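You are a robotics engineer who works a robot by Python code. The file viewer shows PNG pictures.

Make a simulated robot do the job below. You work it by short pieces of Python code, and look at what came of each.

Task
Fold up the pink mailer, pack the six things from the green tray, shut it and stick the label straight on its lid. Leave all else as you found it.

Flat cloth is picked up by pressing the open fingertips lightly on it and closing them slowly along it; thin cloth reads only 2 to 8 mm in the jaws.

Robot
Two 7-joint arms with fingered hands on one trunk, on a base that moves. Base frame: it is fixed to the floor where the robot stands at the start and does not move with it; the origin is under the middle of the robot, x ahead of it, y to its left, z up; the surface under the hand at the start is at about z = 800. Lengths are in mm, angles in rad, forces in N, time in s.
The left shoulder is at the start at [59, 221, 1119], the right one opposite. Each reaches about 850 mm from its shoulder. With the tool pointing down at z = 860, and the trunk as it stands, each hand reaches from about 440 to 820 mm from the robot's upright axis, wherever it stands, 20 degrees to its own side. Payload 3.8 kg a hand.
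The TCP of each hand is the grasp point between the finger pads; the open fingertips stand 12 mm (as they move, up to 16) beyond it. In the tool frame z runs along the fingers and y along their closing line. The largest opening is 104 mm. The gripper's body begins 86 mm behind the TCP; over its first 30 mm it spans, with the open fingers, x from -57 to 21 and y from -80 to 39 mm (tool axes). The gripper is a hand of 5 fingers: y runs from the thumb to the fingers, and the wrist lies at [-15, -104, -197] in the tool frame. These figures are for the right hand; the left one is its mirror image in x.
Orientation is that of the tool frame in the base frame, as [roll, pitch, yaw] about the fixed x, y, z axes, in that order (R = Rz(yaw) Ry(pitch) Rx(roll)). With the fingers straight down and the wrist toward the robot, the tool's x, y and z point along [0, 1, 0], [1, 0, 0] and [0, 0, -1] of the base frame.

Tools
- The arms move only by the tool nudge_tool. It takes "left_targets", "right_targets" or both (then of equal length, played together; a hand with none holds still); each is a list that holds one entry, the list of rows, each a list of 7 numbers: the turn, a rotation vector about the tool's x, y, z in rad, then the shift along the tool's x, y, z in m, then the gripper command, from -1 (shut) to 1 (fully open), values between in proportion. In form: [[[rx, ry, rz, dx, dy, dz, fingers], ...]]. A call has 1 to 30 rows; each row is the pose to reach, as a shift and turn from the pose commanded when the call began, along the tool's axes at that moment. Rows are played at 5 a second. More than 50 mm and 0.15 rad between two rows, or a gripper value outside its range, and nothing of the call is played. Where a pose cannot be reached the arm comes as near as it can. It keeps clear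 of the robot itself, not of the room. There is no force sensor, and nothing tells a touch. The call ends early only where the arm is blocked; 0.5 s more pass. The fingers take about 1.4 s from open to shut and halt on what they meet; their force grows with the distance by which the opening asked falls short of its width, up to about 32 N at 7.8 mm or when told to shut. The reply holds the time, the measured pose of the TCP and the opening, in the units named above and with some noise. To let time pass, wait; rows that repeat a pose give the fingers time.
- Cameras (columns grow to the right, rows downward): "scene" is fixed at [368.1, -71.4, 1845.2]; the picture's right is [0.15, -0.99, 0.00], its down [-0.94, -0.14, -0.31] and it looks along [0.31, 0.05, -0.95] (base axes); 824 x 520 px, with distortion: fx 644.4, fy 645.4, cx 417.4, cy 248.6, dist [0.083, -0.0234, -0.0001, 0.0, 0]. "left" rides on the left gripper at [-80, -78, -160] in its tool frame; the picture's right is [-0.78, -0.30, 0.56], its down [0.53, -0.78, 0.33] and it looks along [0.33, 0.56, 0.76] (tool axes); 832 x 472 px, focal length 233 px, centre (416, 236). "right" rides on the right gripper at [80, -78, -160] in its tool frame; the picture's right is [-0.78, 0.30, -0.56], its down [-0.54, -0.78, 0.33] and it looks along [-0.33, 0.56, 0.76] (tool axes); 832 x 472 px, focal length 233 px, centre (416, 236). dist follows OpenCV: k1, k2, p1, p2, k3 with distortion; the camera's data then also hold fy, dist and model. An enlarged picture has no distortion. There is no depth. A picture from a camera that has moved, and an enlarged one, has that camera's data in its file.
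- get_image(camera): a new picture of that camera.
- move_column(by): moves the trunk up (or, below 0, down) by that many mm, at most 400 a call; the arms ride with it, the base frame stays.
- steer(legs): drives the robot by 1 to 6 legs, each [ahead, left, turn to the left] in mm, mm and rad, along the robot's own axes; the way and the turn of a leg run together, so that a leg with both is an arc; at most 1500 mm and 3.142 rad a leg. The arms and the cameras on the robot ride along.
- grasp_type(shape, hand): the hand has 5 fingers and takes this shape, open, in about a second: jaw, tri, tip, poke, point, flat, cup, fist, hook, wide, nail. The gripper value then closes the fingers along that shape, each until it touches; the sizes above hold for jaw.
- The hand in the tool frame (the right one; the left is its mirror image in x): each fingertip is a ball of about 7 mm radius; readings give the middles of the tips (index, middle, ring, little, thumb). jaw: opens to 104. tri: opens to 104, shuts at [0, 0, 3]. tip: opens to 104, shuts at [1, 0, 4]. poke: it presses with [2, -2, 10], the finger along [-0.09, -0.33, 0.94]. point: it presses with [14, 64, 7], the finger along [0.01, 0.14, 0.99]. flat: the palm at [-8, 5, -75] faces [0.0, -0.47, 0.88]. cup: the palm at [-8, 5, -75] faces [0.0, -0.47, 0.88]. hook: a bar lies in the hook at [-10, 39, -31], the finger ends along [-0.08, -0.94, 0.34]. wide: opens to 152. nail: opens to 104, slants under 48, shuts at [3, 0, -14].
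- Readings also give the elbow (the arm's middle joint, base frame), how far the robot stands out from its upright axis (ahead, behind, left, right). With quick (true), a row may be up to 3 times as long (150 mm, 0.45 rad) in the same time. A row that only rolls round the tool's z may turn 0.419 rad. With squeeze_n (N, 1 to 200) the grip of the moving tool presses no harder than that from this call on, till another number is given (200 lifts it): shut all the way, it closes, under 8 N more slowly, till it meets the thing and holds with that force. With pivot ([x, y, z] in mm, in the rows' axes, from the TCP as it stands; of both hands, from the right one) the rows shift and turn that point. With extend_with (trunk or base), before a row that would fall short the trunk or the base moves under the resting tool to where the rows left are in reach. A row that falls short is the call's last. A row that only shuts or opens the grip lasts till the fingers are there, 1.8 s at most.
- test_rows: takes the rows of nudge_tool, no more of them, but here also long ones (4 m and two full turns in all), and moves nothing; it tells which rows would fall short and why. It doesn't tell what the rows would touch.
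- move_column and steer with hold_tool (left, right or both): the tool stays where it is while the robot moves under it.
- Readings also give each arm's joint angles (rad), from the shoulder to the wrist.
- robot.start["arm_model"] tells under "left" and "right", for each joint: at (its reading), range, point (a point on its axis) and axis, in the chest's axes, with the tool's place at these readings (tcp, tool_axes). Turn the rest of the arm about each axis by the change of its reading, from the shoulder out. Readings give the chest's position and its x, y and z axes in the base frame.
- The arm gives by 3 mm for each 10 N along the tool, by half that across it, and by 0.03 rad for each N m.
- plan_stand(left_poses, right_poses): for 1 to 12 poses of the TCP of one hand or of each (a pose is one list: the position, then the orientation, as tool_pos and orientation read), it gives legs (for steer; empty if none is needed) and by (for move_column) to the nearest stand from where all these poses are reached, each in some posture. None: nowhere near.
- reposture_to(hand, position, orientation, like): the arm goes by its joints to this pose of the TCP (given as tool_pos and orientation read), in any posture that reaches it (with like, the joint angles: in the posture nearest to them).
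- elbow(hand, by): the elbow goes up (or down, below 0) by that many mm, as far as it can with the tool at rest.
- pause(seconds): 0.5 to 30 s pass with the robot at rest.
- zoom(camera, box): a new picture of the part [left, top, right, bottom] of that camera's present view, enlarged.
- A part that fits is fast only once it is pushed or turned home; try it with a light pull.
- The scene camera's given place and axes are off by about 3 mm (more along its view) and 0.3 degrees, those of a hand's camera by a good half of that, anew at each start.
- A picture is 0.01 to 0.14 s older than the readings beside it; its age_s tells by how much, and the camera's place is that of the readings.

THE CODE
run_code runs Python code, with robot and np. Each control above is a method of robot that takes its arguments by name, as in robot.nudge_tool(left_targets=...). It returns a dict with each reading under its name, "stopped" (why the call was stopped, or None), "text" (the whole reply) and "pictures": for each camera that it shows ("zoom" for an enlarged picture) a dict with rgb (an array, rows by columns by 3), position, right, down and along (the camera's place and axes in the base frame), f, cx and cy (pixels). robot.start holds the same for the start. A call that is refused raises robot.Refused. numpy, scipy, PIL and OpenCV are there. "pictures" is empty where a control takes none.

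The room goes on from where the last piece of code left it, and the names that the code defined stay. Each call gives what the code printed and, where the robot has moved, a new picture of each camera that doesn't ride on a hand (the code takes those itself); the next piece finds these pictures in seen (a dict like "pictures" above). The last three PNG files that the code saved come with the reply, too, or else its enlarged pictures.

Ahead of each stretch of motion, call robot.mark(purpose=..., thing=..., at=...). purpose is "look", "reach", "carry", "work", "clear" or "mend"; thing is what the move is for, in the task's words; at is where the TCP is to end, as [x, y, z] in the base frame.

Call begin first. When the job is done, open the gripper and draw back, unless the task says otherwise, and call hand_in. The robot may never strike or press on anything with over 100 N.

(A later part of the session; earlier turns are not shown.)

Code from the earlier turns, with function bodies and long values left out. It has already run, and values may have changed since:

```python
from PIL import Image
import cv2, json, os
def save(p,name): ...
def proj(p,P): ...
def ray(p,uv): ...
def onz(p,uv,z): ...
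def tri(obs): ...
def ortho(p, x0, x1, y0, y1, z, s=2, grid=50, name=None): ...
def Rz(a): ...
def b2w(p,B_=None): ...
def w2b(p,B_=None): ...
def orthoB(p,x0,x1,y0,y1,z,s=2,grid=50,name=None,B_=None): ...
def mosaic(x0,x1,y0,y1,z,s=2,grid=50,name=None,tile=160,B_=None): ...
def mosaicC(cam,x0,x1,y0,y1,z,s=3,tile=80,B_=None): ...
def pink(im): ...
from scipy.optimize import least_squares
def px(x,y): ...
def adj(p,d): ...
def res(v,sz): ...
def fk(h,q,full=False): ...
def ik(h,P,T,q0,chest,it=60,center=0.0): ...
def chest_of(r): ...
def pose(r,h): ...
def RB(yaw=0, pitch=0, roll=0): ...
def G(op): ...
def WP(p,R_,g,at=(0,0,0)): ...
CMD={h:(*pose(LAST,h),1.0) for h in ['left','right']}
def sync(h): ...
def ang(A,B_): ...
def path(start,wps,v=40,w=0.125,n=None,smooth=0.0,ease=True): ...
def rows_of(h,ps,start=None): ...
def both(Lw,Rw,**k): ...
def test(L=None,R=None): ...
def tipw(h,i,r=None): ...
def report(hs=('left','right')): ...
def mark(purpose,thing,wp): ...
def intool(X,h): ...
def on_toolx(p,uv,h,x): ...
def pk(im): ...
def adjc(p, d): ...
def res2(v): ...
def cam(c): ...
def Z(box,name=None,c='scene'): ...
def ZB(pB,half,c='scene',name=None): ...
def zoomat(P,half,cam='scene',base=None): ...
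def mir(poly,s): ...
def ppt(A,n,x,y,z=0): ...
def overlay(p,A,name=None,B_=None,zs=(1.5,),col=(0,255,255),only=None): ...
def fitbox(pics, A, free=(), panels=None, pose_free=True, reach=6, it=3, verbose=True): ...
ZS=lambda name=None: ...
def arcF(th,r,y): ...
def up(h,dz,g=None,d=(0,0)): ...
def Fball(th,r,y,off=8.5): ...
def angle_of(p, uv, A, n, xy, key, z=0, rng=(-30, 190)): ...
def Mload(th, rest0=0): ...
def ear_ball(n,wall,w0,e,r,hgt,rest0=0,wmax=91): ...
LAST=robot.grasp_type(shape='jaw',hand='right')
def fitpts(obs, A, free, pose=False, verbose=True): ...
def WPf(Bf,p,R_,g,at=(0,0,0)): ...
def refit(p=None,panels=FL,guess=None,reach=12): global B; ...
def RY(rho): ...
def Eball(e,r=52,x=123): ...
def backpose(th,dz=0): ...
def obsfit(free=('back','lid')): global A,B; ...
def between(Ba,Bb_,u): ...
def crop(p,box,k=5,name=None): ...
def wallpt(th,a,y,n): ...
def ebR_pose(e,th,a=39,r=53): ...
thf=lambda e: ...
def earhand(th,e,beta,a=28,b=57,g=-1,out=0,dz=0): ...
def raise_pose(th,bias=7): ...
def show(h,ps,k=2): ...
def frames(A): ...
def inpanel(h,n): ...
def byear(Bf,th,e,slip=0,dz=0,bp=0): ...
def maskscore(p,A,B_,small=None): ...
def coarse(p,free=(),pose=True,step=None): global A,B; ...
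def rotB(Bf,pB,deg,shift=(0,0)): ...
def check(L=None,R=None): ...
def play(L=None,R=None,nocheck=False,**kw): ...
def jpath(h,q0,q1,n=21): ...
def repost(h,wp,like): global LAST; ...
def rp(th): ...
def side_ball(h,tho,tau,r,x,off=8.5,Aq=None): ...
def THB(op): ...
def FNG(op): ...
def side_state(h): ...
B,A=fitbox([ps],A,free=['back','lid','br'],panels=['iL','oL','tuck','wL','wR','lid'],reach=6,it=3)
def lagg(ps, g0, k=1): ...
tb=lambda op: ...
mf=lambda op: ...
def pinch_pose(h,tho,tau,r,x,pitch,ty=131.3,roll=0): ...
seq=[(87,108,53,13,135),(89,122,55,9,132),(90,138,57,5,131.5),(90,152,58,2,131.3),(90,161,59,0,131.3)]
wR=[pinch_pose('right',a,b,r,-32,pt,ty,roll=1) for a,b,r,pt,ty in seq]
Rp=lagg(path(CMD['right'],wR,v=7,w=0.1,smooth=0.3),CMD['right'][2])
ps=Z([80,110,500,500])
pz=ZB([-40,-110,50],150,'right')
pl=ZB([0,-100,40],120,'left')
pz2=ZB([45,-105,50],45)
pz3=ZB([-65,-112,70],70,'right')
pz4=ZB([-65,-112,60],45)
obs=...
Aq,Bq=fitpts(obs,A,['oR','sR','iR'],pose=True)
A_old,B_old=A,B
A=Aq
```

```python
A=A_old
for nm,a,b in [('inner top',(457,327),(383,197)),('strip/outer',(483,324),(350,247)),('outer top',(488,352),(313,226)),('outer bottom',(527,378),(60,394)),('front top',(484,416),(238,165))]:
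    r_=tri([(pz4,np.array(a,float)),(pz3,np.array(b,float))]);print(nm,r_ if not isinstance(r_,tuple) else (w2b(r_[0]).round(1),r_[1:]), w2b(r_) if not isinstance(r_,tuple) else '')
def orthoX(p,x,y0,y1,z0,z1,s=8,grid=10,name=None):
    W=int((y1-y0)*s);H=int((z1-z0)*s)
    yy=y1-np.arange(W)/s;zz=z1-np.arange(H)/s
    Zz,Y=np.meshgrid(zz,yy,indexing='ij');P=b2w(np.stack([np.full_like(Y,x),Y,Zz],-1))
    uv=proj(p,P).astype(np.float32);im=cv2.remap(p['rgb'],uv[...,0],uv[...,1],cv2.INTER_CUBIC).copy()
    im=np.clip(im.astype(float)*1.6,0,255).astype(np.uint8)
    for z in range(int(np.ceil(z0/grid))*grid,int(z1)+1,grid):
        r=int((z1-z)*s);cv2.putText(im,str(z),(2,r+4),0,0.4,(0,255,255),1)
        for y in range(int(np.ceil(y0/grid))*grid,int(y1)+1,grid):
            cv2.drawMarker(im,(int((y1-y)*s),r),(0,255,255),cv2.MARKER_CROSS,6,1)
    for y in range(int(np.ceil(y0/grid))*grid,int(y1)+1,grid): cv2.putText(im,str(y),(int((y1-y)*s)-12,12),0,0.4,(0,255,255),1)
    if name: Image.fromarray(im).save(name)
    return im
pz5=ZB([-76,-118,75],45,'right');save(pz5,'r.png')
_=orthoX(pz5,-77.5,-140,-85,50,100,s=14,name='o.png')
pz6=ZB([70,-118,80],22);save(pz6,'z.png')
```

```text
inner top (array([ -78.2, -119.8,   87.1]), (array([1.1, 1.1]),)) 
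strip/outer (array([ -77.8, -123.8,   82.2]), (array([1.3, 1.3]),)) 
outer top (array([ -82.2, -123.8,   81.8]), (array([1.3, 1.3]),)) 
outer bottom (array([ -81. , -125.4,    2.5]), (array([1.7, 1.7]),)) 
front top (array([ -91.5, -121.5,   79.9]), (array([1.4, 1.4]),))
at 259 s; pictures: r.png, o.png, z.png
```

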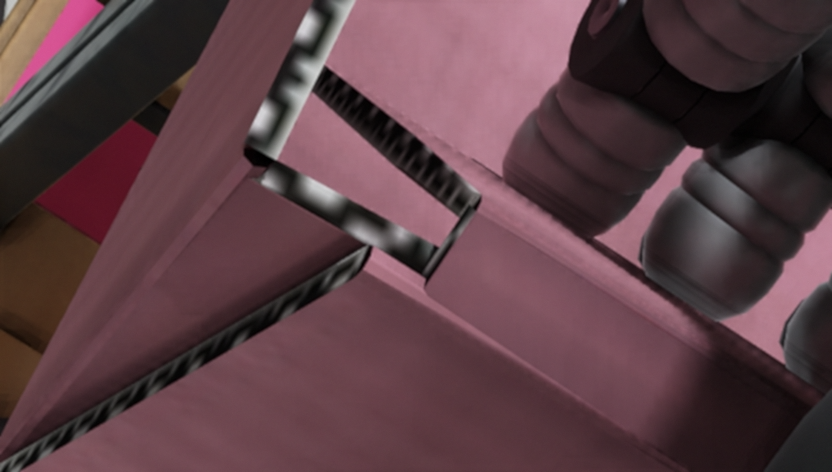

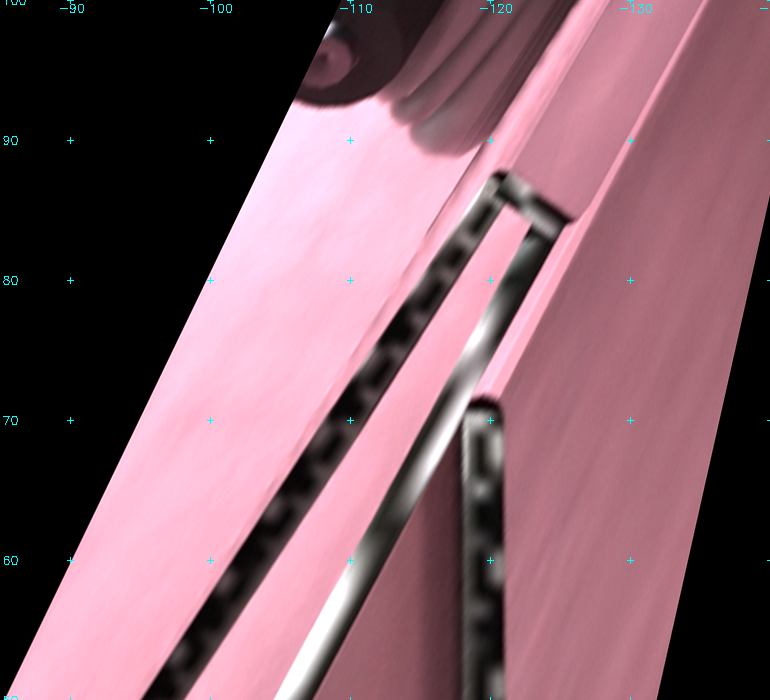

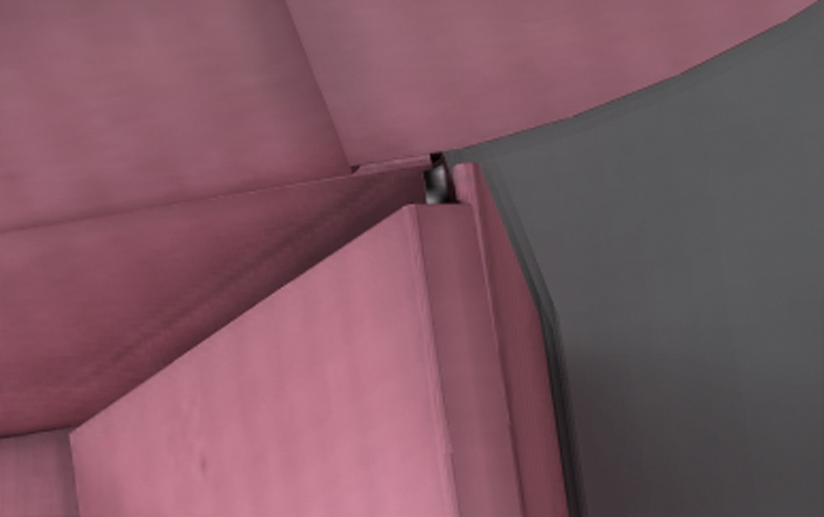

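```python
LAST=robot.pause(seconds=2);print([l for l in LAST['text'].split('\n') if not l.startswith(('left_','right_'))]);report()
pz5=ZB([-76,-118,75],45,'right')
_=orthoX(pz5,-77.5,-140,-85,50,100,s=10,name='o.png')
pl=ZB([0,-110,60],70,'left');im=np.clip(pl['rgb']*1.8,0,255).astype(np.uint8);Image.fromarray(im).save('l.png')
```

```text
['clock: 261.3', 'trunk travel left (down, up): [-200.0, 256.0]', 'robot x, y, heading: [-2.7, -0.3, 0.256]', 'stands out: [542.0, 352.0, 391.0, 502.0]', 'chest position: [17.3, 6.2, 1126.7]', 'chest axes: [[0.9526, 0.2525, -0.1699], [-0.2563, 0.9666, -0.0009], [0.164, 0.0444, 0.9855]]']
left tcpB [30.5 84.4 31.3] err [0.1 0.7 6.1] rot [ 0.4 -0.6 -0.1] open 0.0 
   index [-5.7, 6.9, 3.7] [31.1 78.6 23.5] thumb [0.5, -6.2, 1.5] [29.5 90.7 31.7] 
   q [0.379, 0.407, -0.527, 2.178, 0.166, -1.339, -0.752] elbowB [-324.8  318.3   55.8]
right tcpB [ -43.4 -106.8   38.1] err [-0.5  3.3  5.9] rot [ 0.6 -0.4 -0. ] open 40.0 
   index [5.7, 27.6, 4.2] [-49.1 -79.2  34.3] thumb [-0.5, -24.7, 3.3] [ -42.9 -131.5   34.5] 
   q [1.208, 0.874, -1.176, 1.847, 1.712, -1.162, -0.817] elbowB [-263.9 -438.4  223.1]
at 261 s; pictures: scene, o.png, l.png
```

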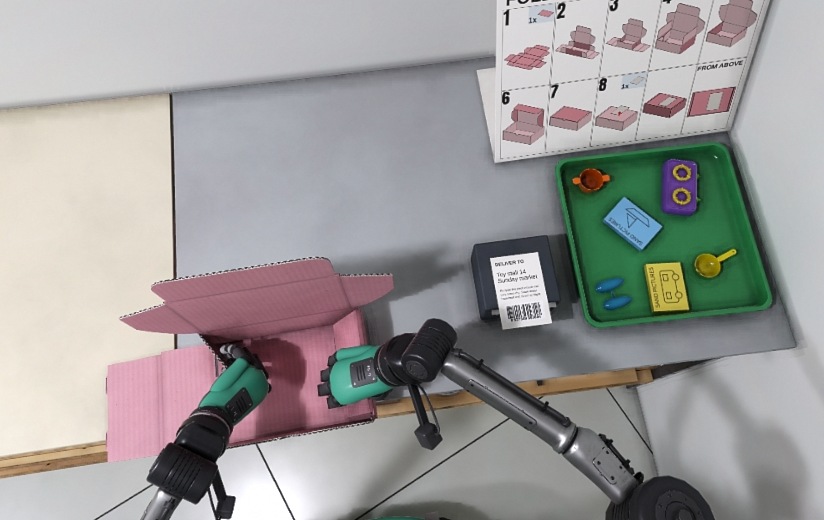

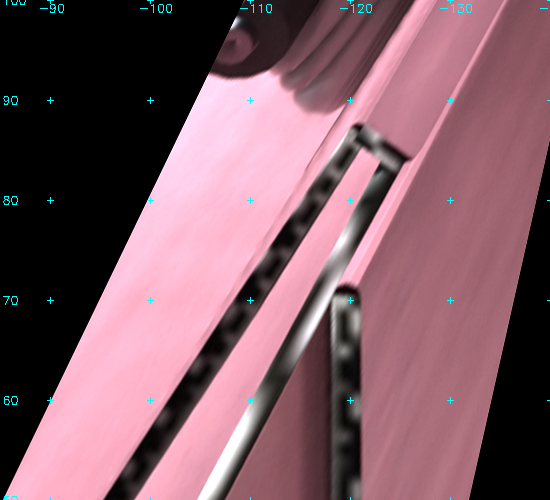

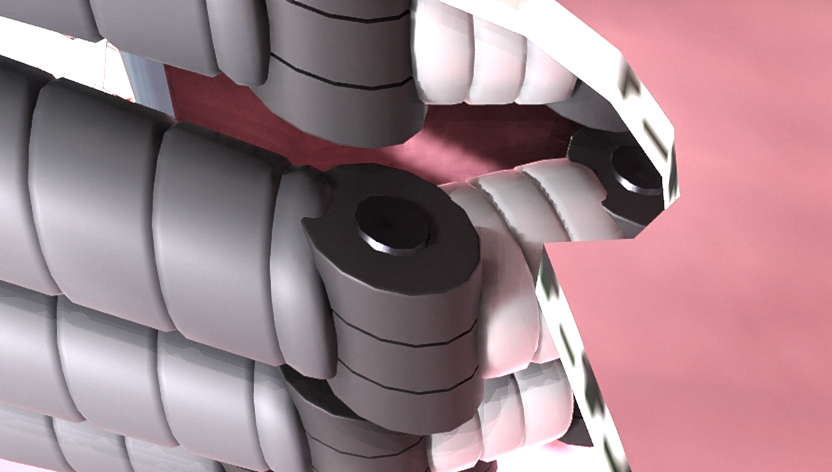

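```python
B=Bq;A.update(oR=90,sR=57,iR=89,front=81)
def tips(h,op):
    m=1 if h=='right' else -1;f=op/104
    return np.array([[6*m,op/2+7,4],[-11*m,op/2+7,4],[-27.5*m,op/2+8,0],[-42*m,op/2+10-5*f,-12-7*f*f],[0,-(op/2+7.7),3]])
def wall_coords(P,beta,sg=-1):
    b=np.radians(beta);H=np.array([123.3-6.4*np.cos(min(b,0.6)*0.9),80+6.4*np.sin(min(b,0.6)*0.9)+1])
    inw=H[0]-sg*P[...,1];upz=P[...,2]-H[1]
    return inw*np.sin(b)-upz*np.cos(b),inw*np.cos(b)+upz*np.sin(b)   # r, d
print(wall_coords(np.array([w2b(tipw('right',i)) for i in range(4)]),34))
def corner_pose(h,Pt,yaw,beta,rr=58,roll=0,dc=6.5,v0=(50,0),verbose=True):
    sg=-1 if h=='right' else 1
    def geo(v):
        T=RB(yaw,v[1],roll);tp=tips(h,v[0]);P=np.array(Pt)+(tp-tp[4])@T.T;return T,tp,P
    def rs(v):
        T,tp,P=geo(v);r,d=wall_coords(P[:4],beta,sg);w=np.exp(-(d-d.min())/2);w/=w.sum()
        return [d.min()-dc,(w@r-rr)*0.5]
    v=least_squares(rs,v0).x;T,tp,P=geo(v);r,d=wall_coords(P[:4],beta,sg)
    if verbose: print(Pt,'yaw',yaw,'beta',beta,'op %.0f pitch %.1f'%tuple(v),'r',r.round(0),'d',d.round(0),'x',P[:4,0].round(0),'z',P[:4,2].round(0))
    return WP(Pt,T,G(v[0]),tp[4])
spec=[((-45,-138,38),90,39,60),((-68,-143,38),79,40,57),((-92,-140,38),66,40,55),((-103,-126,38),58,40,54),((-101,-114,38),53,40,54),((-89,-113,38),55,37,54),((-89,-113,36),53,25,54),((-89,-113,34),50,12,52),((-89,-113,34),47,2,50)]
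wC=[corner_pose('right',p,y,b,r) for p,y,b,r in spec]
show('right',wC,1)
```

```text
(array([63.3, 63.6, 59.1, 49.3]), array([ 4.4,  6.1,  4.6, 11.3]))
(-45, -138, 38) yaw 90 beta 39 op 49 pitch 4.1 r [60. 60. 58. 46.] d [ 6.  6. 10. 17.] x [-51. -34. -17.  -3.] z [42. 42. 46. 59.]
(-68, -143, 38) yaw 79 beta 40 op 57 pitch 5.2 r [61. 59. 54. 40.] d [ 9.  7.  7. 13.] x [-60. -44. -27. -13.] z [43. 43. 48. 61.]
(-92, -140, 38) yaw 66 beta 40 op 65 pitch 3.7 r [66. 62. 55. 39.] d [14.  9.  6. 10.] x [-65. -49. -34. -22.] z [42. 42. 46. 61.]
(-103, -126, 38) yaw 58 beta 40 op 60 pitch 3.0 r [71. 65. 57. 40.] d [17. 10.  7.  9.] x [-68. -54. -40. -28.] z [41. 41. 45. 59.]
(-101, -114, 38) yaw 53 beta 40 op 54 pitch 2.3 r [74. 67. 58. 42.] d [19. 11.  7.  8.] x [-65. -51. -37. -27.] z [40. 40. 44. 58.]
(-89, -113, 38) yaw 55 beta 37 op 47 pitch 0.3 r [73. 67. 59. 43.] d [19. 11.  6.  8.] x [-58. -45. -30. -19.] z [37. 37. 41. 55.]
(-89, -113, 36) yaw 53 beta 25 op 41 pitch -9.3 r [74. 70. 63. 48.] d [23. 14.  7.  6.] x [-61. -47. -33. -20.] z [26. 26. 30. 43.]
(-89, -113, 34) yaw 50 beta 12 op 33 pitch -17.0 r [71. 68. 63. 50.] d [29. 18. 10.  6.] x [-64. -51. -37. -23.] z [19. 19. 23. 35.]
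(-89, -113, 34) yaw 47 beta 2 op 26 pitch -22.4 r [65. 64. 61. 49.] d [33. 21. 12.  7.] x [-68. -56. -42. -28.] z [18. 18. 21. 32.]
[ -45.  -106.3   43.3] wrist [ -29.9 -224.5  232.6] elb [-276.1 -443.1  223.2] cam [-125.  -195.6  197.3] [1.18, 0.91, -1.15, 1.86, 1.76, -1.12, -0.87] 0.0
[ -61.2 -107.9   44.2] wrist [ -69.6 -230.3  231.3] elb [-302.7 -463.1  230.6] cam [-157.3 -183.   196.6] [1.14, 1.02, -1.15, 2.02, 1.66, -0.97, -0.63] 0.1
[ -75.7 -103.4   43.6] wrist [-109.5 -216.4  233.7] elb [-316.2 -472.8  238.5] cam [-184.7 -151.5  198.2] [1.14, 1.09, -1.2, 2.18, 1.4, -0.89, -0.23] 0.0
[-83.1 -94.1  43. ] wrist [-131.1 -199.3  234.5] elb [-315.7 -472.1  236.9] cam [-196.7 -124.9  198.6] [1.13, 1.08, -1.22, 2.26, 1.2, -0.9, 0.06] 0.1
[-80.3 -86.5  42.4] wrist [-135.8 -185.1  235.3] elb [-307.7 -466.1  231.5] cam [-194.9 -105.7  199.1] [1.13, 1.04, -1.22, 2.27, 1.08, -0.94, 0.23] 0.0
[-71.1 -87.4  41.2] wrist [-119.2 -182.3  237.9] elb [-296.8 -459.7  230.7] cam [-181.8 -106.1  200.7] [1.17, 1.0, -1.23, 2.21, 1.15, -0.98, 0.15] 0.0
[-71.8 -90.2  34.4] wrist [-102.7 -156.1  245.9] elb [-269.  -439.8  228. ] cam [-166.5  -83.   204.9] [1.23, 0.89, -1.26, 2.14, 1.15, -1.18, 0.22] 0.0
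[-73.4 -94.5  29.7] wrist [ -89.1 -136.4  248.9] elb [-249.6 -423.3  227.9] cam [-152.6  -64.4  205.6] [1.27, 0.81, -1.29, 2.08, 1.17, -1.33, 0.28] 0.0
[-75.2 -98.2  28.9] wrist [ -78.8 -124.1  251. ] elb [-237.5 -411.9  229. ] cam [-141.4  -51.8  206.6] [1.3, 0.76, -1.31, 2.03, 1.18, -1.42, 0.34] 0.0
at 261 s; pictures: none, as the robot has not moved
```

```python
Rp=lagg(path(CMD['right'],wC[:6],v=9,w=0.09,smooth=0.3),CMD['right'][2])
print(len(Rp))
mark('work','pink mailer: front wall upright, ear under the right inner wall',wC[5])
play(R=Rp);report(['left'])
ps=Z([80,110,500,500])
pz=ZB([-70,-110,60],110,'right');save(pz,'r.png')
pz4=ZB([-20,-100,50],75);save(pz4,'z2.png')
print(wall_coords(np.array([w2b(tipw('right',i)) for i in range(4)]),37))
```

```text
13
NOTE ["right joints allow a turn about the tool's z of: [2.443, -3.316]"]
right tcpB [-70.5 -87.8  39.5] err [ 0.6 -0.4 -1.7] rot [-0.3 -0.3 -0.3] open 33.7 
   index [6.3, 22.8, 4.0] [-62.4 -65.6  35.5] thumb [0.5, -22.3, 2.7] [ -83.8 -105.7   36.7] 
   q [1.145, 0.997, -1.213, 2.22, 1.119, -0.991, 0.169] elbowB [-294.2 -459.7  226.4]
left tcpB [31.8 84.6 29.9] err [-0.1  0.7  4.7] rot [ 0.3 -0.6 -0.1] open 0.0 
   index [-5.7, 6.9, 3.7] [32.4 78.9 22.1] thumb [-0.5, -7.0, 2.0] [30.1 91.7 29.4] 
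   q [0.379, 0.407, -0.527, 2.178, 0.168, -1.34, -0.752] elbowB [-322.6  319.6   55.8]
(array([70.4, 65.8, 62.8, 47.4]), array([12.4,  6.5,  8.5,  9. ]))
at 265 s; pictures: scene, r.png, z2.png
```

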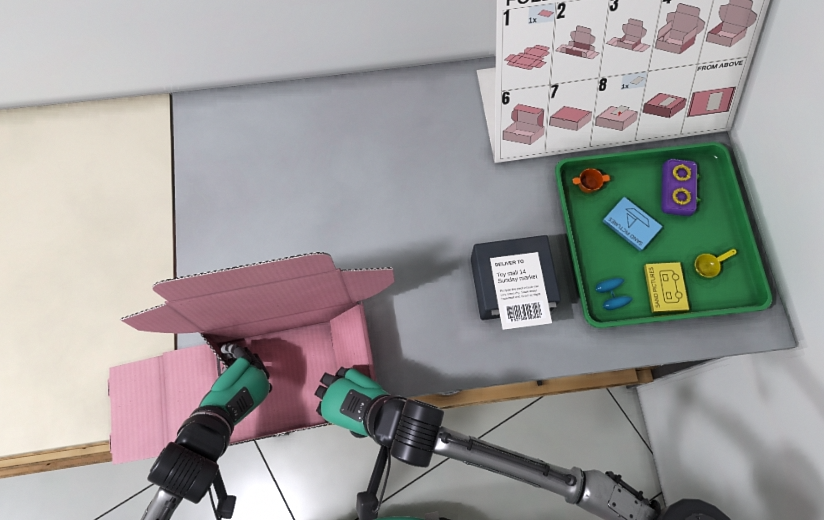

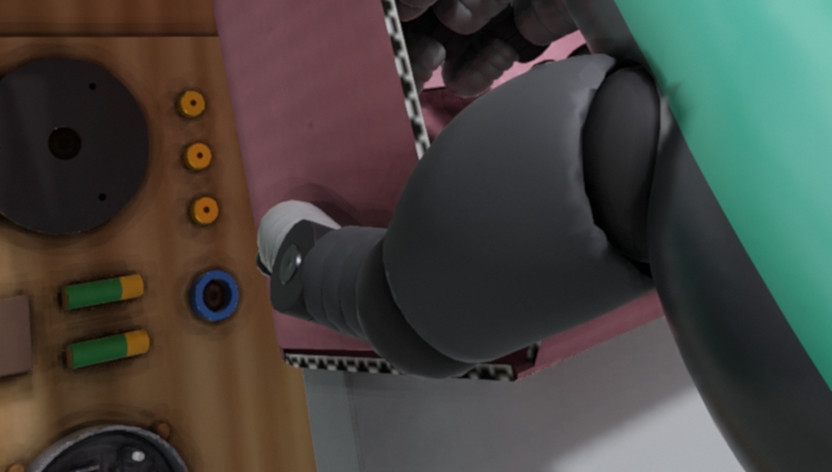

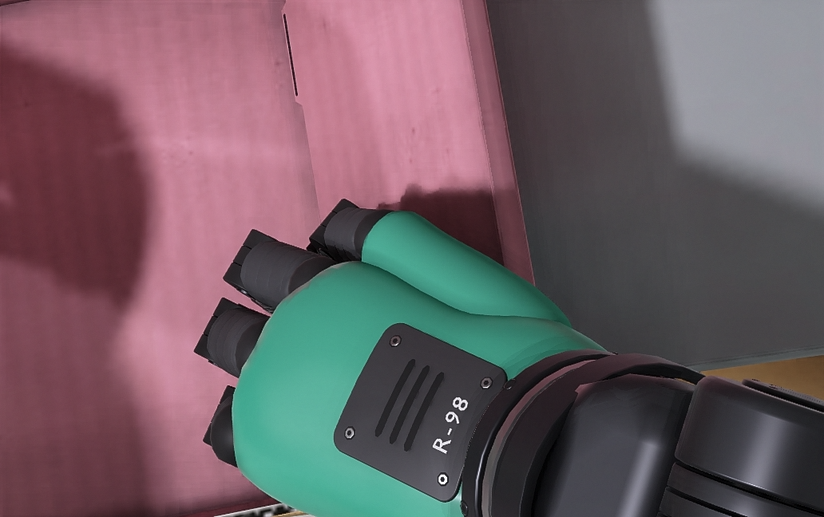

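```python
B,A=fitbox([ps],A,free=['back','lid','br'],panels=['iL','oL','tuck','wL','wR','lid'],reach=8,it=4)
pz2=ZB([45,-105,50],45);save(pz2,'z.png')
overlay(ps,A,'ov.png')
pf=ZB([-80,-20,50],70);overlay(pf,A,'f.png',only=['front'])
report();print(LAST['right_fingertips'],[w2b(tipw('right',i)).round(1) for i in range(5)],(CMD['right'][2]+1)*52)
```

```text
shift in B [ 5.2 -3.7  0. ] angle 19.53 {'back': np.float64(88.3), 'lid': np.float64(-1.3), 'br': np.float64(-0.4)} n 178 med 0.32
left tcpB [28.5 87.7 29.9] err [-0.1  0.7  4.7] rot [ 0.3 -0.6 -0.1] open 0.0 
   index [-5.7, 6.9, 3.7] [29.  81.9 22.1] thumb [-0.5, -7.0, 2.0] [27.  94.8 29.4] 
   q [0.379, 0.407, -0.527, 2.178, 0.168, -1.34, -0.752] elbowB [-320.7  330.3   55.8]
right tcpB [-77.5 -82.5  39.5] err [ 0.6 -0.4 -1.7] rot [-0.4 -0.3 -0.3] open 33.7 
   index [6.3, 22.8, 4.0] [-68.9 -60.4  35.5] thumb [0.5, -22.3, 2.7] [ -91.1 -100.1   36.7] 
   q [1.145, 0.997, -1.213, 2.22, 1.119, -0.991, 0.169] elbowB [-309.2 -449.4  226.4]
[[6.3, 22.8, 4.0], [-10.8, 25.8, 4.0], [-27.0, 37.0, 0.6], [-43.5, 37.8, -11.9], [0.5, -22.3, 2.7]] [array([-68.9, -60.4,  35.5]), array([-53.4, -68.2,  35.7]), array([-33.7, -68.9,  39.2]), array([-20.1, -78. ,  51.9]), array([ -91.1, -100.1,   36.7])] 47.146668009160486
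at 265 s; pictures: z.png, ov.png, f.png
```

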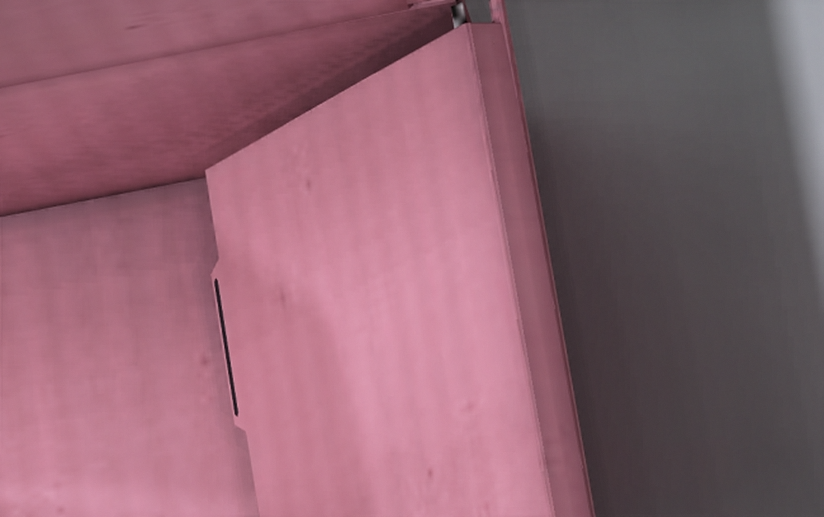

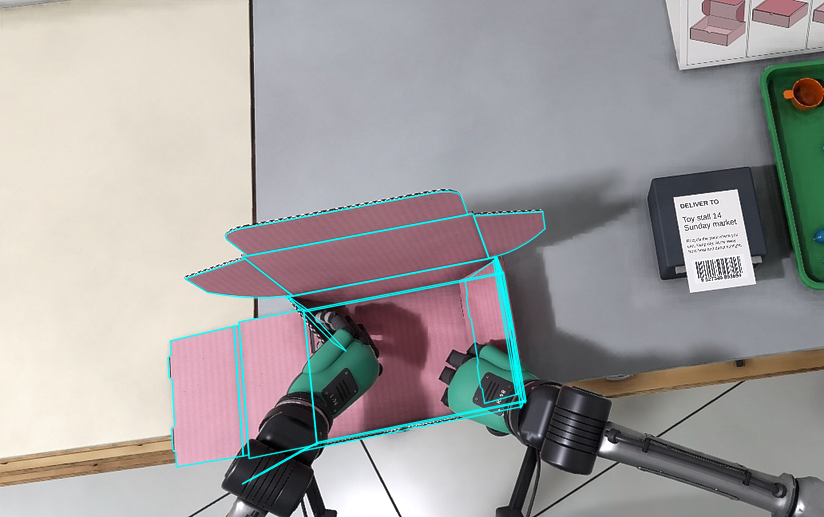

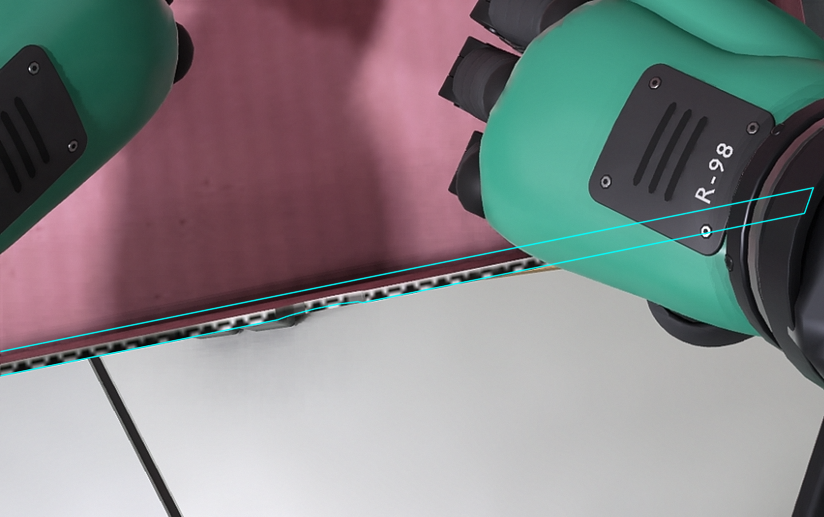

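```python
pf=ZB([-85,10,70],25);save(pf,'f.png')
im=orthoB(pf,-105,-70,-15,40,79.5,s=14,grid=5,name='f.png')
pz3=ZB([-80,-122,75],50,'right');Image.fromarray(np.clip(pz3['rgb']*1.6,0,255).astype(np.uint8)).save('r.png')
pz6=ZB([70,-118,80],22);im=orthoB(pz6,55,90,-140,-95,80,s=16,grid=5,name='z.png')
```

```text
at 265 s; pictures: f.png, r.png, z.png
```

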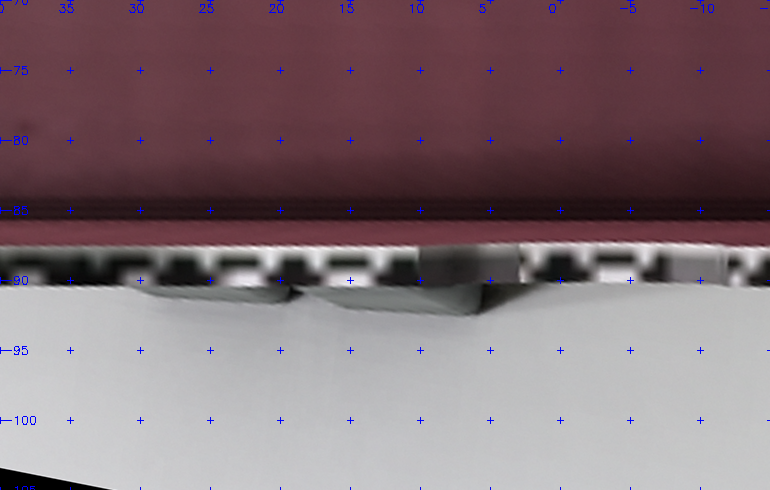

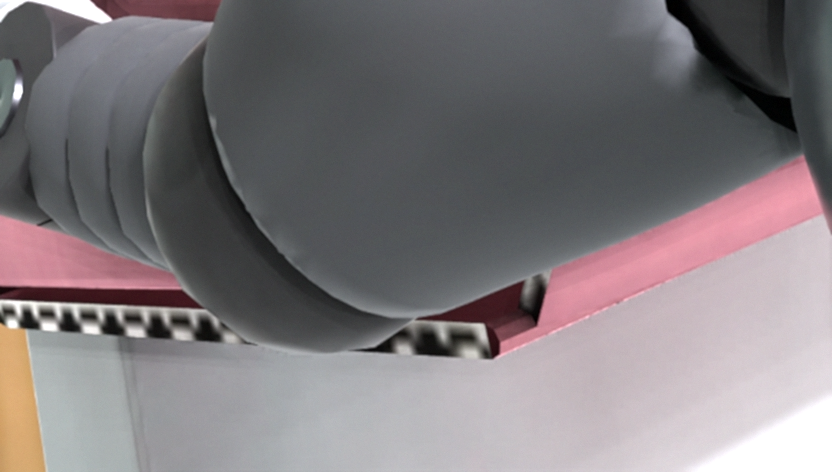

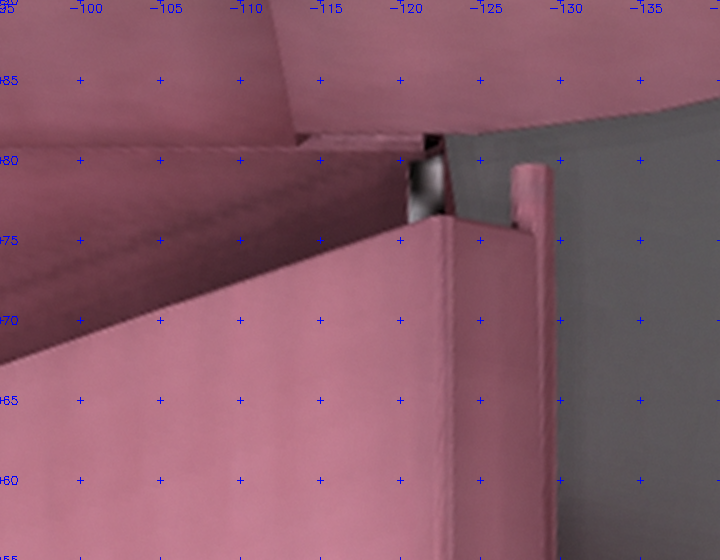

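```python
from scipy.optimize import brentq
OFF=np.array([-6,-3,4,5,7.])
def corner2(h,Pt,yaw,pitch,beta,roll=0,dc=6.5,off=OFF,verbose=True):
    sg=-1 if h=='right' else 1
    T=RB(yaw,pitch,roll)
    def geo(op):
        tp=tips(h,op);tp[:,1]+=off;return tp,np.array(Pt)+(tp-tp[4])@T.T
    op=brentq(lambda o:wall_coords(geo(o)[1][:4],beta,sg)[1].min()-dc,-40,130);tp,P=geo(op);r,d=wall_coords(P[:4],beta,sg)
    if verbose: print(Pt,'yaw',yaw,'beta',beta,'op %.0f'%op,'r',r.round(0),'d',d.round(0),'x',P[:4,0].round(0),'z',P[:4,2].round(0))
    return WP(Pt,T,G(op),tp[4])
print(wall_coords(np.array([w2b(tipw('right',i)) for i in range(4)]),42))
spec=[((-95,-106,50),54,-10,43),((-91,-107,52),54,-13,41),((-91,-108,49),54,-15,32),((-91,-109,46),54,-16,24)]
wC=[corner2('right',*s) for s in spec]
print(w2b(CMD['right'][0]),[w2b(w[0]).round(0) for w in wC])
Rp=lagg(path(CMD['right'],wC,v=6,w=0.08,smooth=0.3),CMD['right'][2])
print(len(Rp))
mark('work','pink mailer: front wall upright, ear under the right inner wall',wC[-1])
play(R=Rp);report(['left'])
ps=Z([80,110,500,500])
B,A=fitbox([ps],A,free=['back','lid','br'],panels=['iL','oL','tuck','wL','wR','lid'],reach=8,it=4)
def look_side(h='right'):
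    sg=-1 if h=='right' else 1
    pf=ZB([-85,0,70],25);a=orthoB(pf,-100,-70,-25,25,79.5,s=9,grid=5)
    p6=ZB([55,sg*105,60],35);b=orthoB(p6,20,90,min(sg*135,sg*65),max(sg*135,sg*65),80,s=7,grid=5)
    im=np.zeros((490,940,3),np.uint8);im[:a.shape[0],:a.shape[1]]=a;im[:b.shape[0],450:450+b.shape[1]]=b;Image.fromarray(im).save('s.png')
    print(LAST[h+'_fingertips'],[w2b(tipw(h,i)).round(1) for i in range(5)],(CMD[h][2]+1)*52);return p6
p6=look_side()
pz=ZB([-70,-110,60],110,'right');save(pz,'r.png')
```

```text
(array([74.6, 69.3, 66.2, 50.7]), array([10. ,  4.3,  6.2,  7.9]))
(-95, -106, 50) yaw 54 beta 43 op 54 r [73. 68. 65. 50.] d [13.  7.  7. 11.] x [-68. -52. -34. -21.] z [39. 39. 41. 55.]
(-91, -107, 52) yaw 54 beta 41 op 53 r [72. 67. 64. 50.] d [13.  7.  7. 11.] x [-65. -49. -31. -17.] z [39. 38. 40. 54.]
(-91, -108, 49) yaw 54 beta 32 op 42 r [65. 61. 59. 45.] d [15.  8.  7.  9.] x [-71. -56. -37. -23.] z [37. 36. 38. 50.]
(-91, -109, 46) yaw 54 beta 24 op 33 r [59. 57. 54. 42.] d [16.  8.  6.  7.] x [-77. -61. -43. -28.] z [36. 35. 36. 48.]
[-78.1 -82.1  41.2] [array([-79., -84.,  48.]), array([-75., -85.,  49.]), array([-78., -91.,  46.]), array([-81., -95.,  44.])]
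8
NOTE ["right joints allow a turn about the tool's z of: [2.094, -3.142]"]
right tcpB [-80.9 -95.8  43.7] err [ 0.  -0.7 -0.5] rot [-0.1 -0.2 -0.1] open 32.1 
   index [6.3, 22.8, 4.0] [-73.7 -75.3  33.6] thumb [0.8, -17.9, 1.7] [ -92.  -109.6   47. ] 
   q [1.274, 0.836, -1.251, 2.094, 1.218, -1.328, 0.175] elbowB [-268.1 -421.3  232.5]
left tcpB [28.5 87.6 29.6] err [-0.1  0.6  4.4] rot [ 0.2 -0.5 -0.2] open 0.0 
   index [-5.7, 6.9, 3.7] [29.  81.8 21.8] thumb [-0.5, -7.0, 2.0] [27.  94.7 29.1] 
   q [0.38, 0.407, -0.527, 2.178, 0.168, -1.34, -0.752] elbowB [-320.7  330.3   55.8]
shift in B [ 0. -0.  0.] angle 19.53 {'back': np.float64(88.6), 'lid': np.float64(-1.3), 'br': np.float64(-0.4)} n 177 med 0.32
[[6.3, 22.8, 4.0], [-11.2, 23.6, 3.1], [-27.2, 33.2, -0.1], [-42.2, 31.3, -12.0], [0.8, -17.9, 1.7]] [array([-73.7, -75.3,  33.6]), array([-59. , -84.8,  34.3]), array([-40.1, -86. ,  34.8]), array([-27.2, -93.7,  46.8]), array([ -92. , -109.6,   47. ])] 32.50740178999396
at 268 s; pictures: scene, s.png, r.png
```

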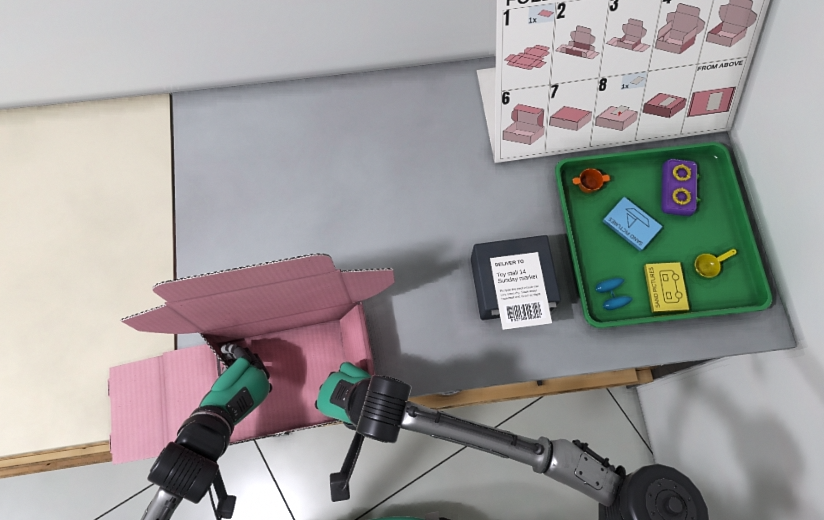

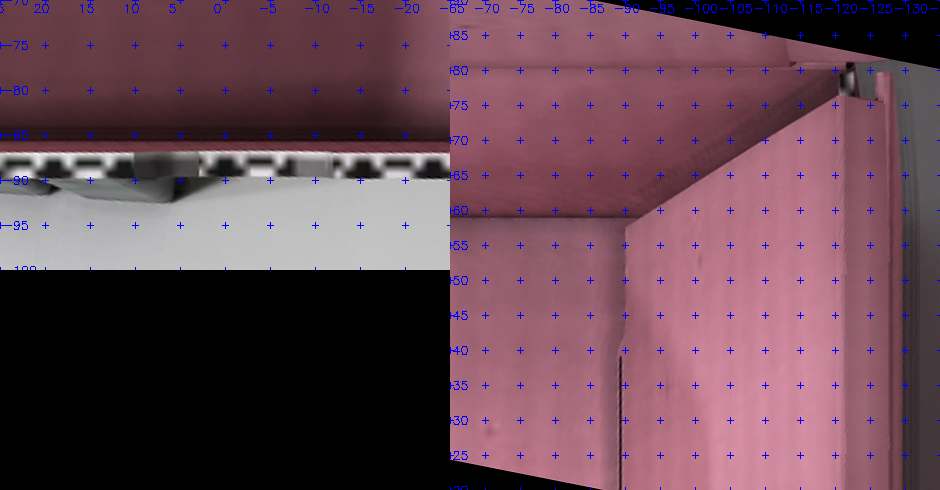

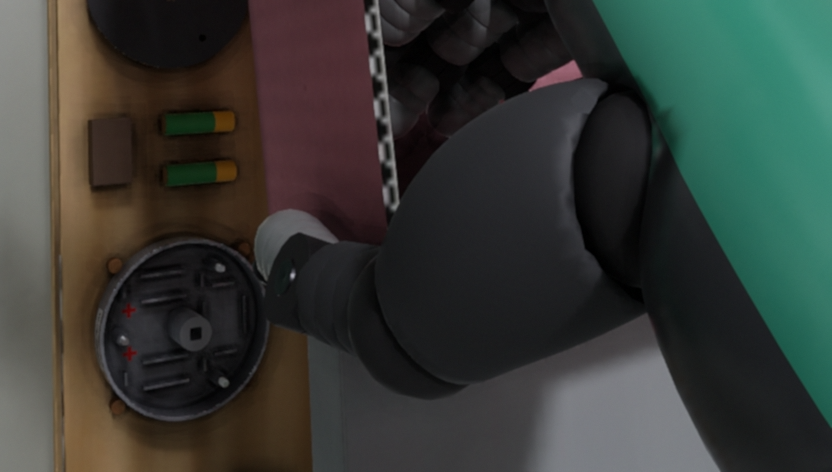

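```python
def pose_thumb(h,Pt,yaw,pitch,roll,op,off,beta):
    sg=-1 if h=='right' else 1
    T=RB(yaw,pitch,roll);tp=tips(h,op);tp[:,1]+=off;P=np.array(Pt)+(tp-tp[4])@T.T;r,d=wall_coords(P[:4],beta,sg)
    print(Pt,yaw,'beta',beta,'r',r.round(0),'d',d.round(0),'x',P[:4,0].round(0),'y',P[:4,1].round(0),'z',P[:4,2].round(0))
    return WP(Pt,T,G(op),tp[4])
off=np.array([-1,0,8,6.5,6])
wC=[pose_thumb('right',(-87,-108,48),53,-16,1,34,off,30),pose_thumb('right',(-86.5,-110,47),47,-15,5,34,off,20),pose_thumb('right',(-86.5,-112,45),42,-14,8,33,off,10)]
Rp=lagg(path(CMD['right'],wC,v=4,w=0.06,smooth=0.2),CMD['right'][2])
print(len(Rp))
mark('work','pink mailer: right inner wall against the ears',wC[-1])
play(R=Rp);report(['left'])
ps=Z([80,110,500,500])
B,A=fitbox([ps],A,free=['back','lid','br'],panels=['iL','oL','tuck','wL','wR','lid'],reach=8,it=4)
p6=look_side()
pz=ZB([-70,-110,60],110,'right');save(pz,'r.png')
```

```text
(-87, -108, 48) 53 beta 30 r [64. 60. 58. 44.] d [15.  6.  5.  5.] x [-68. -54. -35. -22.] y [-73. -82. -84. -91.] z [36. 35. 36. 48.]
(-86.5, -110, 47) 47 beta 20 r [58. 56. 54. 41.] d [22. 11.  7.  2.] x [-64. -51. -32. -19.] y [ -76.  -88.  -92. -101.] z [36. 34. 34. 46.]
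(-86.5, -112, 45) 42 beta 10 r [53. 53. 52. 40.] d [27. 15.  8. -1.] x [-61. -50. -32. -20.] y [ -81.  -93. -100. -111.] z [35. 32. 32. 42.]
9
NOTE ["right joints allow a turn about the tool's z of: [2.967, -3.142]"]
right tcpB [ -71.8 -101.9   41. ] err [ 0.8 -1.9 -2.5] rot [-0.4 -0.3  0. ] open 30.4 
   index [6.7, 23.6, 3.9] [-60.  -81.8  32.4] thumb [1.3, -18.5, 3.5] [ -86.9 -113.1   42.3] 
   q [1.22, 0.887, -1.194, 2.065, 1.258, -1.269, 0.344] elbowB [-282.8 -428.4  227.6]
left tcpB [28.4 87.4 29.4] err [-0.2  0.4  4.2] rot [ 0.3 -0.5 -0.3] open 0.0 
   index [-5.9, 5.4, 3.1] [27.9 82.8 22.2] thumb [-1.0, -7.1, 1.7] [26.3 94.5 28.8] 
   q [0.38, 0.407, -0.527, 2.178, 0.169, -1.34, -0.754] elbowB [-320.7  330.3   55.8]
shift in B [ 4.2 -3.3  0. ] angle 21.39 {'back': np.float64(88.7), 'lid': np.float64(-1.2), 'br': np.float64(-0.3)} n 177 med 0.27
[[6.7, 23.6, 3.9], [-10.2, 23.1, 4.8], [-26.9, 24.0, -0.4], [-42.9, 34.9, -12.1], [1.3, -18.5, 3.5]] [array([-66.7, -76.4,  32.4]), array([-57. , -89.9,  29.5]), array([ -44.7, -102.1,   32.1]), array([ -23.6, -107.1,   38.7]), array([ -94.6, -106.8,   42.3])] 33.0
at 270 s; pictures: scene, s.png, r.png
```

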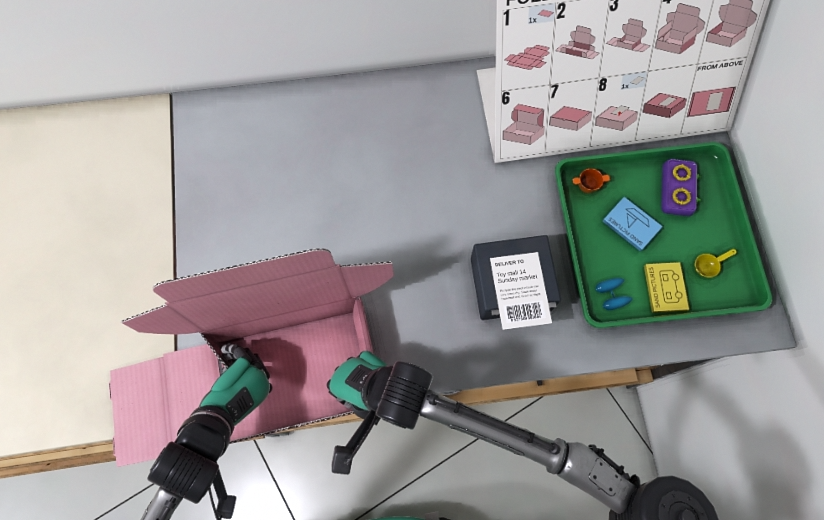

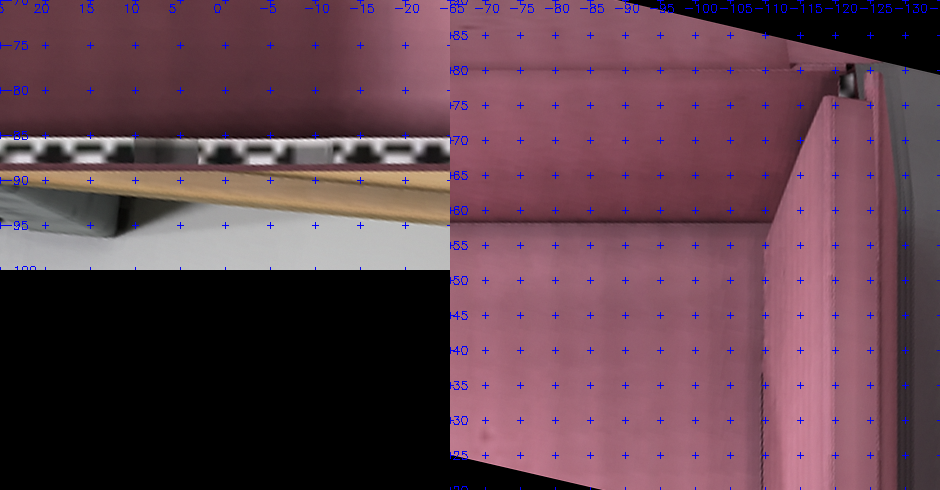

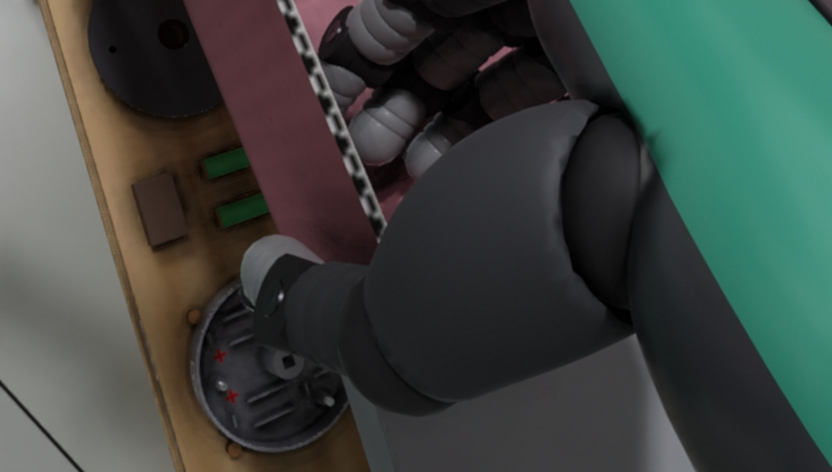

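```python
print(wall_coords(np.array([w2b(tipw('right',i)) for i in range(4)]),11))
off=np.array([2,2,4,9,5.])
spec=[((-101,-113,40),46,-9,11,7),((-100,-128,36),55,-4,11,5),((-88,-139,32),66,0,11,3),((-68,-141,30),78,2,11,1),((-50,-138,28),90,2,11,0)]
wC=[corner2('right',p,y,pt,b,roll=ro,off=off,dc=5.5) for p,y,pt,b,ro in spec]
wEnd=WP([-48,-120.5,27],RB(90,0),G(6))
print(w2b(CMD['right'][0]),[w2b(w[0]).round(0) for w in wC])
Rp=lagg(path(CMD['right'],wC+[wEnd],v=8,w=0.09,smooth=0.3),CMD['right'][2])
Rp+=[(wEnd[0],wEnd[1],-1)]*2
print(len(Rp))
mark('work','pink mailer: right inner wall against the ears',wEnd)
play(R=Rp);report(['left'])
ps=Z([80,110,500,500])
B,A=fitbox([ps],A,free=['back','lid','br'],panels=['iL','oL','tuck','wL','wR','lid'],reach=8,it=4)
p6=look_side()
pz=ZB([-70,-115,60],90,'right');save(pz,'r.png')
```

```text
(array([56.6, 56.8, 51.9, 44.5]), array([30.4, 16.5,  5.1,  1.4]))
(-101, -113, 40) yaw 46 beta 11 op 34 r [56. 56. 53. 42.] d [31. 18. 10.  5.] x [-74. -62. -48. -31.] z [33. 31. 32. 42.]
(-100, -128, 36) yaw 55 beta 11 op 39 r [56. 55. 52. 40.] d [24. 14.  7.  5.] x [-76. -62. -47. -30.] z [32. 31. 33. 44.]
(-88, -139, 32) yaw 66 beta 11 op 38 r [55. 54. 51. 38.] d [16.  9.  5.  6.] x [-73. -58. -41. -25.] z [31. 30. 34. 46.]
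(-68, -141, 30) yaw 78 beta 11 op 31 r [54. 54. 50. 38.] d [ 9.  6.  6. 10.] x [-65. -48. -32. -16.] z [31. 30. 34. 47.]
(-50, -138, 28) yaw 90 beta 11 op 25 r [56. 56. 52. 41.] d [ 5.  5.  9. 17.] x [-56. -39. -22.  -8.] z [28. 28. 32. 45.]
[-79.9 -94.2  43.5] [array([-87., -99.,  40.]), array([ -87., -110.,   37.]), array([ -79., -119.,   35.]), array([ -64., -123.,   34.]), array([ -50., -123.,   32.])]
17
NOTE ["right joints allow a turn about the tool's z of: [3.316, -2.443]"]
right tcpB [ -49.9 -124.2   27.4] err [-1.9 -3.7  0.4] rot [-0.6  0.2  0.1] open 15.8 
   index [3.6, 11.2, 1.4] [ -53.6 -113.    25.9] thumb [2.0, -7.0, -0.3] [ -51.9 -131.2   27.8] 
   q [1.178, 0.88, -1.141, 1.78, 1.733, -1.223, -0.949] elbowB [-301.6 -415.9  219.5]
left tcpB [29.5 91.8 28.1] err [2.2 2.3 2.9] rot [ 0.6 -0.7  0.3] open 0.0 
   index [-5.4, 6.0, 3.6] [29.7 86.9 20.7] thumb [-0.2, -8.4, 3.2] [ 28.7 100.7  27.3] 
   q [0.379, 0.408, -0.524, 2.173, 0.164, -1.337, -0.752] elbowB [-311.8  343.4   55.4]
shift in B [8.8 4.9 0. ] angle 25.87 {'back': np.float64(89.6), 'lid': np.float64(-0.5), 'br': np.float64(-0.7)} n 140 med 0.15
[[3.6, 11.2, 1.4], [-11.8, 13.2, 2.0], [-27.8, 13.9, -1.1], [-42.0, 15.5, -11.6], [2.0, -7.0, -0.3]] [array([ -71.4, -112.7,   25.9]), array([ -55.9, -111.9,   25.2]), array([ -39.9, -112.3,   28.2]), array([ -25.6, -111.7,   38.7]), array([ -71.2, -130.9,   27.8])] 0
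at 274 s; pictures: scene, s.png, r.png
```

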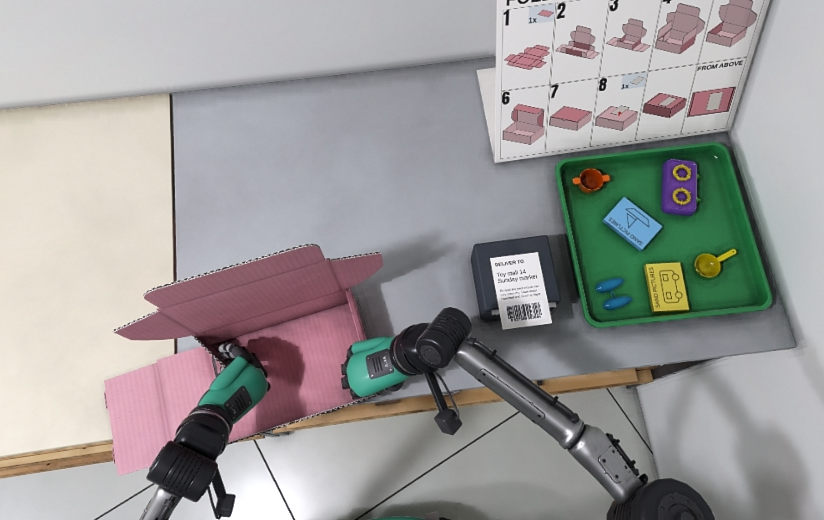

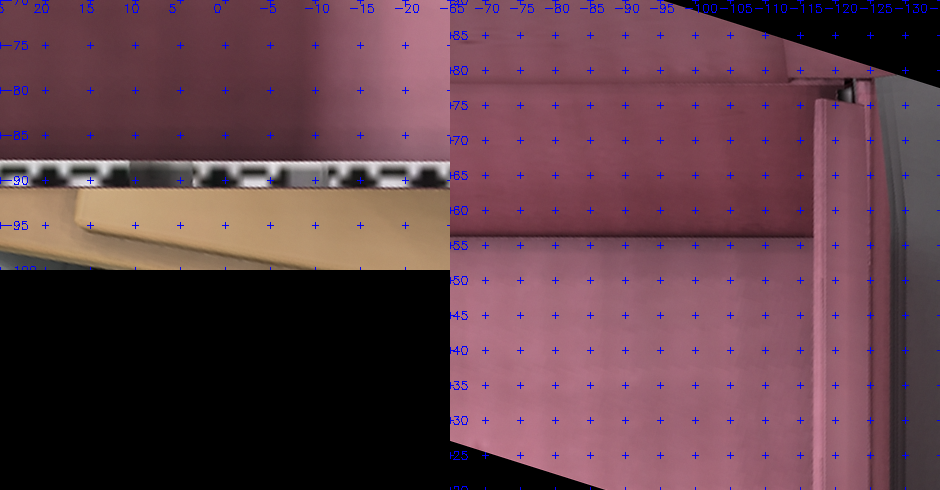

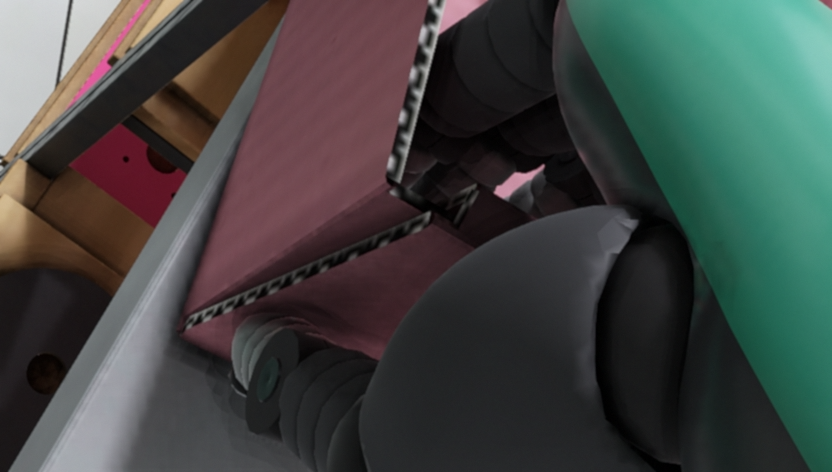

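```python
print(LAST['text'])
pz5=ZB([-76,-120,78],35,'right');Image.fromarray(np.clip(pz5['rgb']*2.2,0,255).astype(np.uint8)).save('r.png')
_=orthoX(pz5,-77,-135,-105,65,95,s=16,grid=5,name='o.png')
pl=ZB([30,-115,20],70,'left');im=np.clip(pl['rgb']*1.5,0,255).astype(np.uint8);Image.fromarray(im).save('l.png')
```

```text
clock: 274.3
left_tool_pos: [465.1, 241.1, 828.1]
left_orientation: [-2.883, -0.756, 0.523]
left_opening: 0.0
left_shape: jaw
left_fingertips: [[-5.4, 6.0, 3.6], [11.5, 1.0, 4.4], [27.2, -2.1, -1.2], [43.1, 3.1, -12.5], [-0.2, -8.4, 3.2]]
left_joint angles: [0.379, 0.408, -0.524, 2.173, 0.164, -1.337, -0.752]
left_elbow: [55.6, 350.9, 855.4]
right_tool_pos: [469.9, 11.0, 827.4]
right_orientation: [-3.131, -0.004, -2.766]
right_opening: 15.8
right_shape: jaw
right_fingertips: [[3.6, 11.2, 1.4], [-11.8, 13.2, 2.0], [-27.8, 13.9, -1.1], [-42.0, 15.5, -11.6], [2.0, -7.0, -0.3]]
right_joint angles: [1.178, 0.88, -1.141, 1.78, 1.733, -1.223, -0.949]
right_elbow: [342.0, -352.4, 1019.5]
right joints allow a turn about the tool's z of: [3.316, -2.443]
trunk travel left (down, up): [-200.0, 256.0]
robot x, y, heading: [-2.7, -0.3, 0.256]
stands out: [544.0, 352.0, 391.0, 505.0]
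chest position: [18.1, 5.9, 1126.9]
chest axes: [[0.9524, 0.2526, -0.1704], [-0.2564, 0.9666, 0.0001], [0.1647, 0.0436, 0.9854]]
at 274 s; pictures: r.png, o.png, l.png
```

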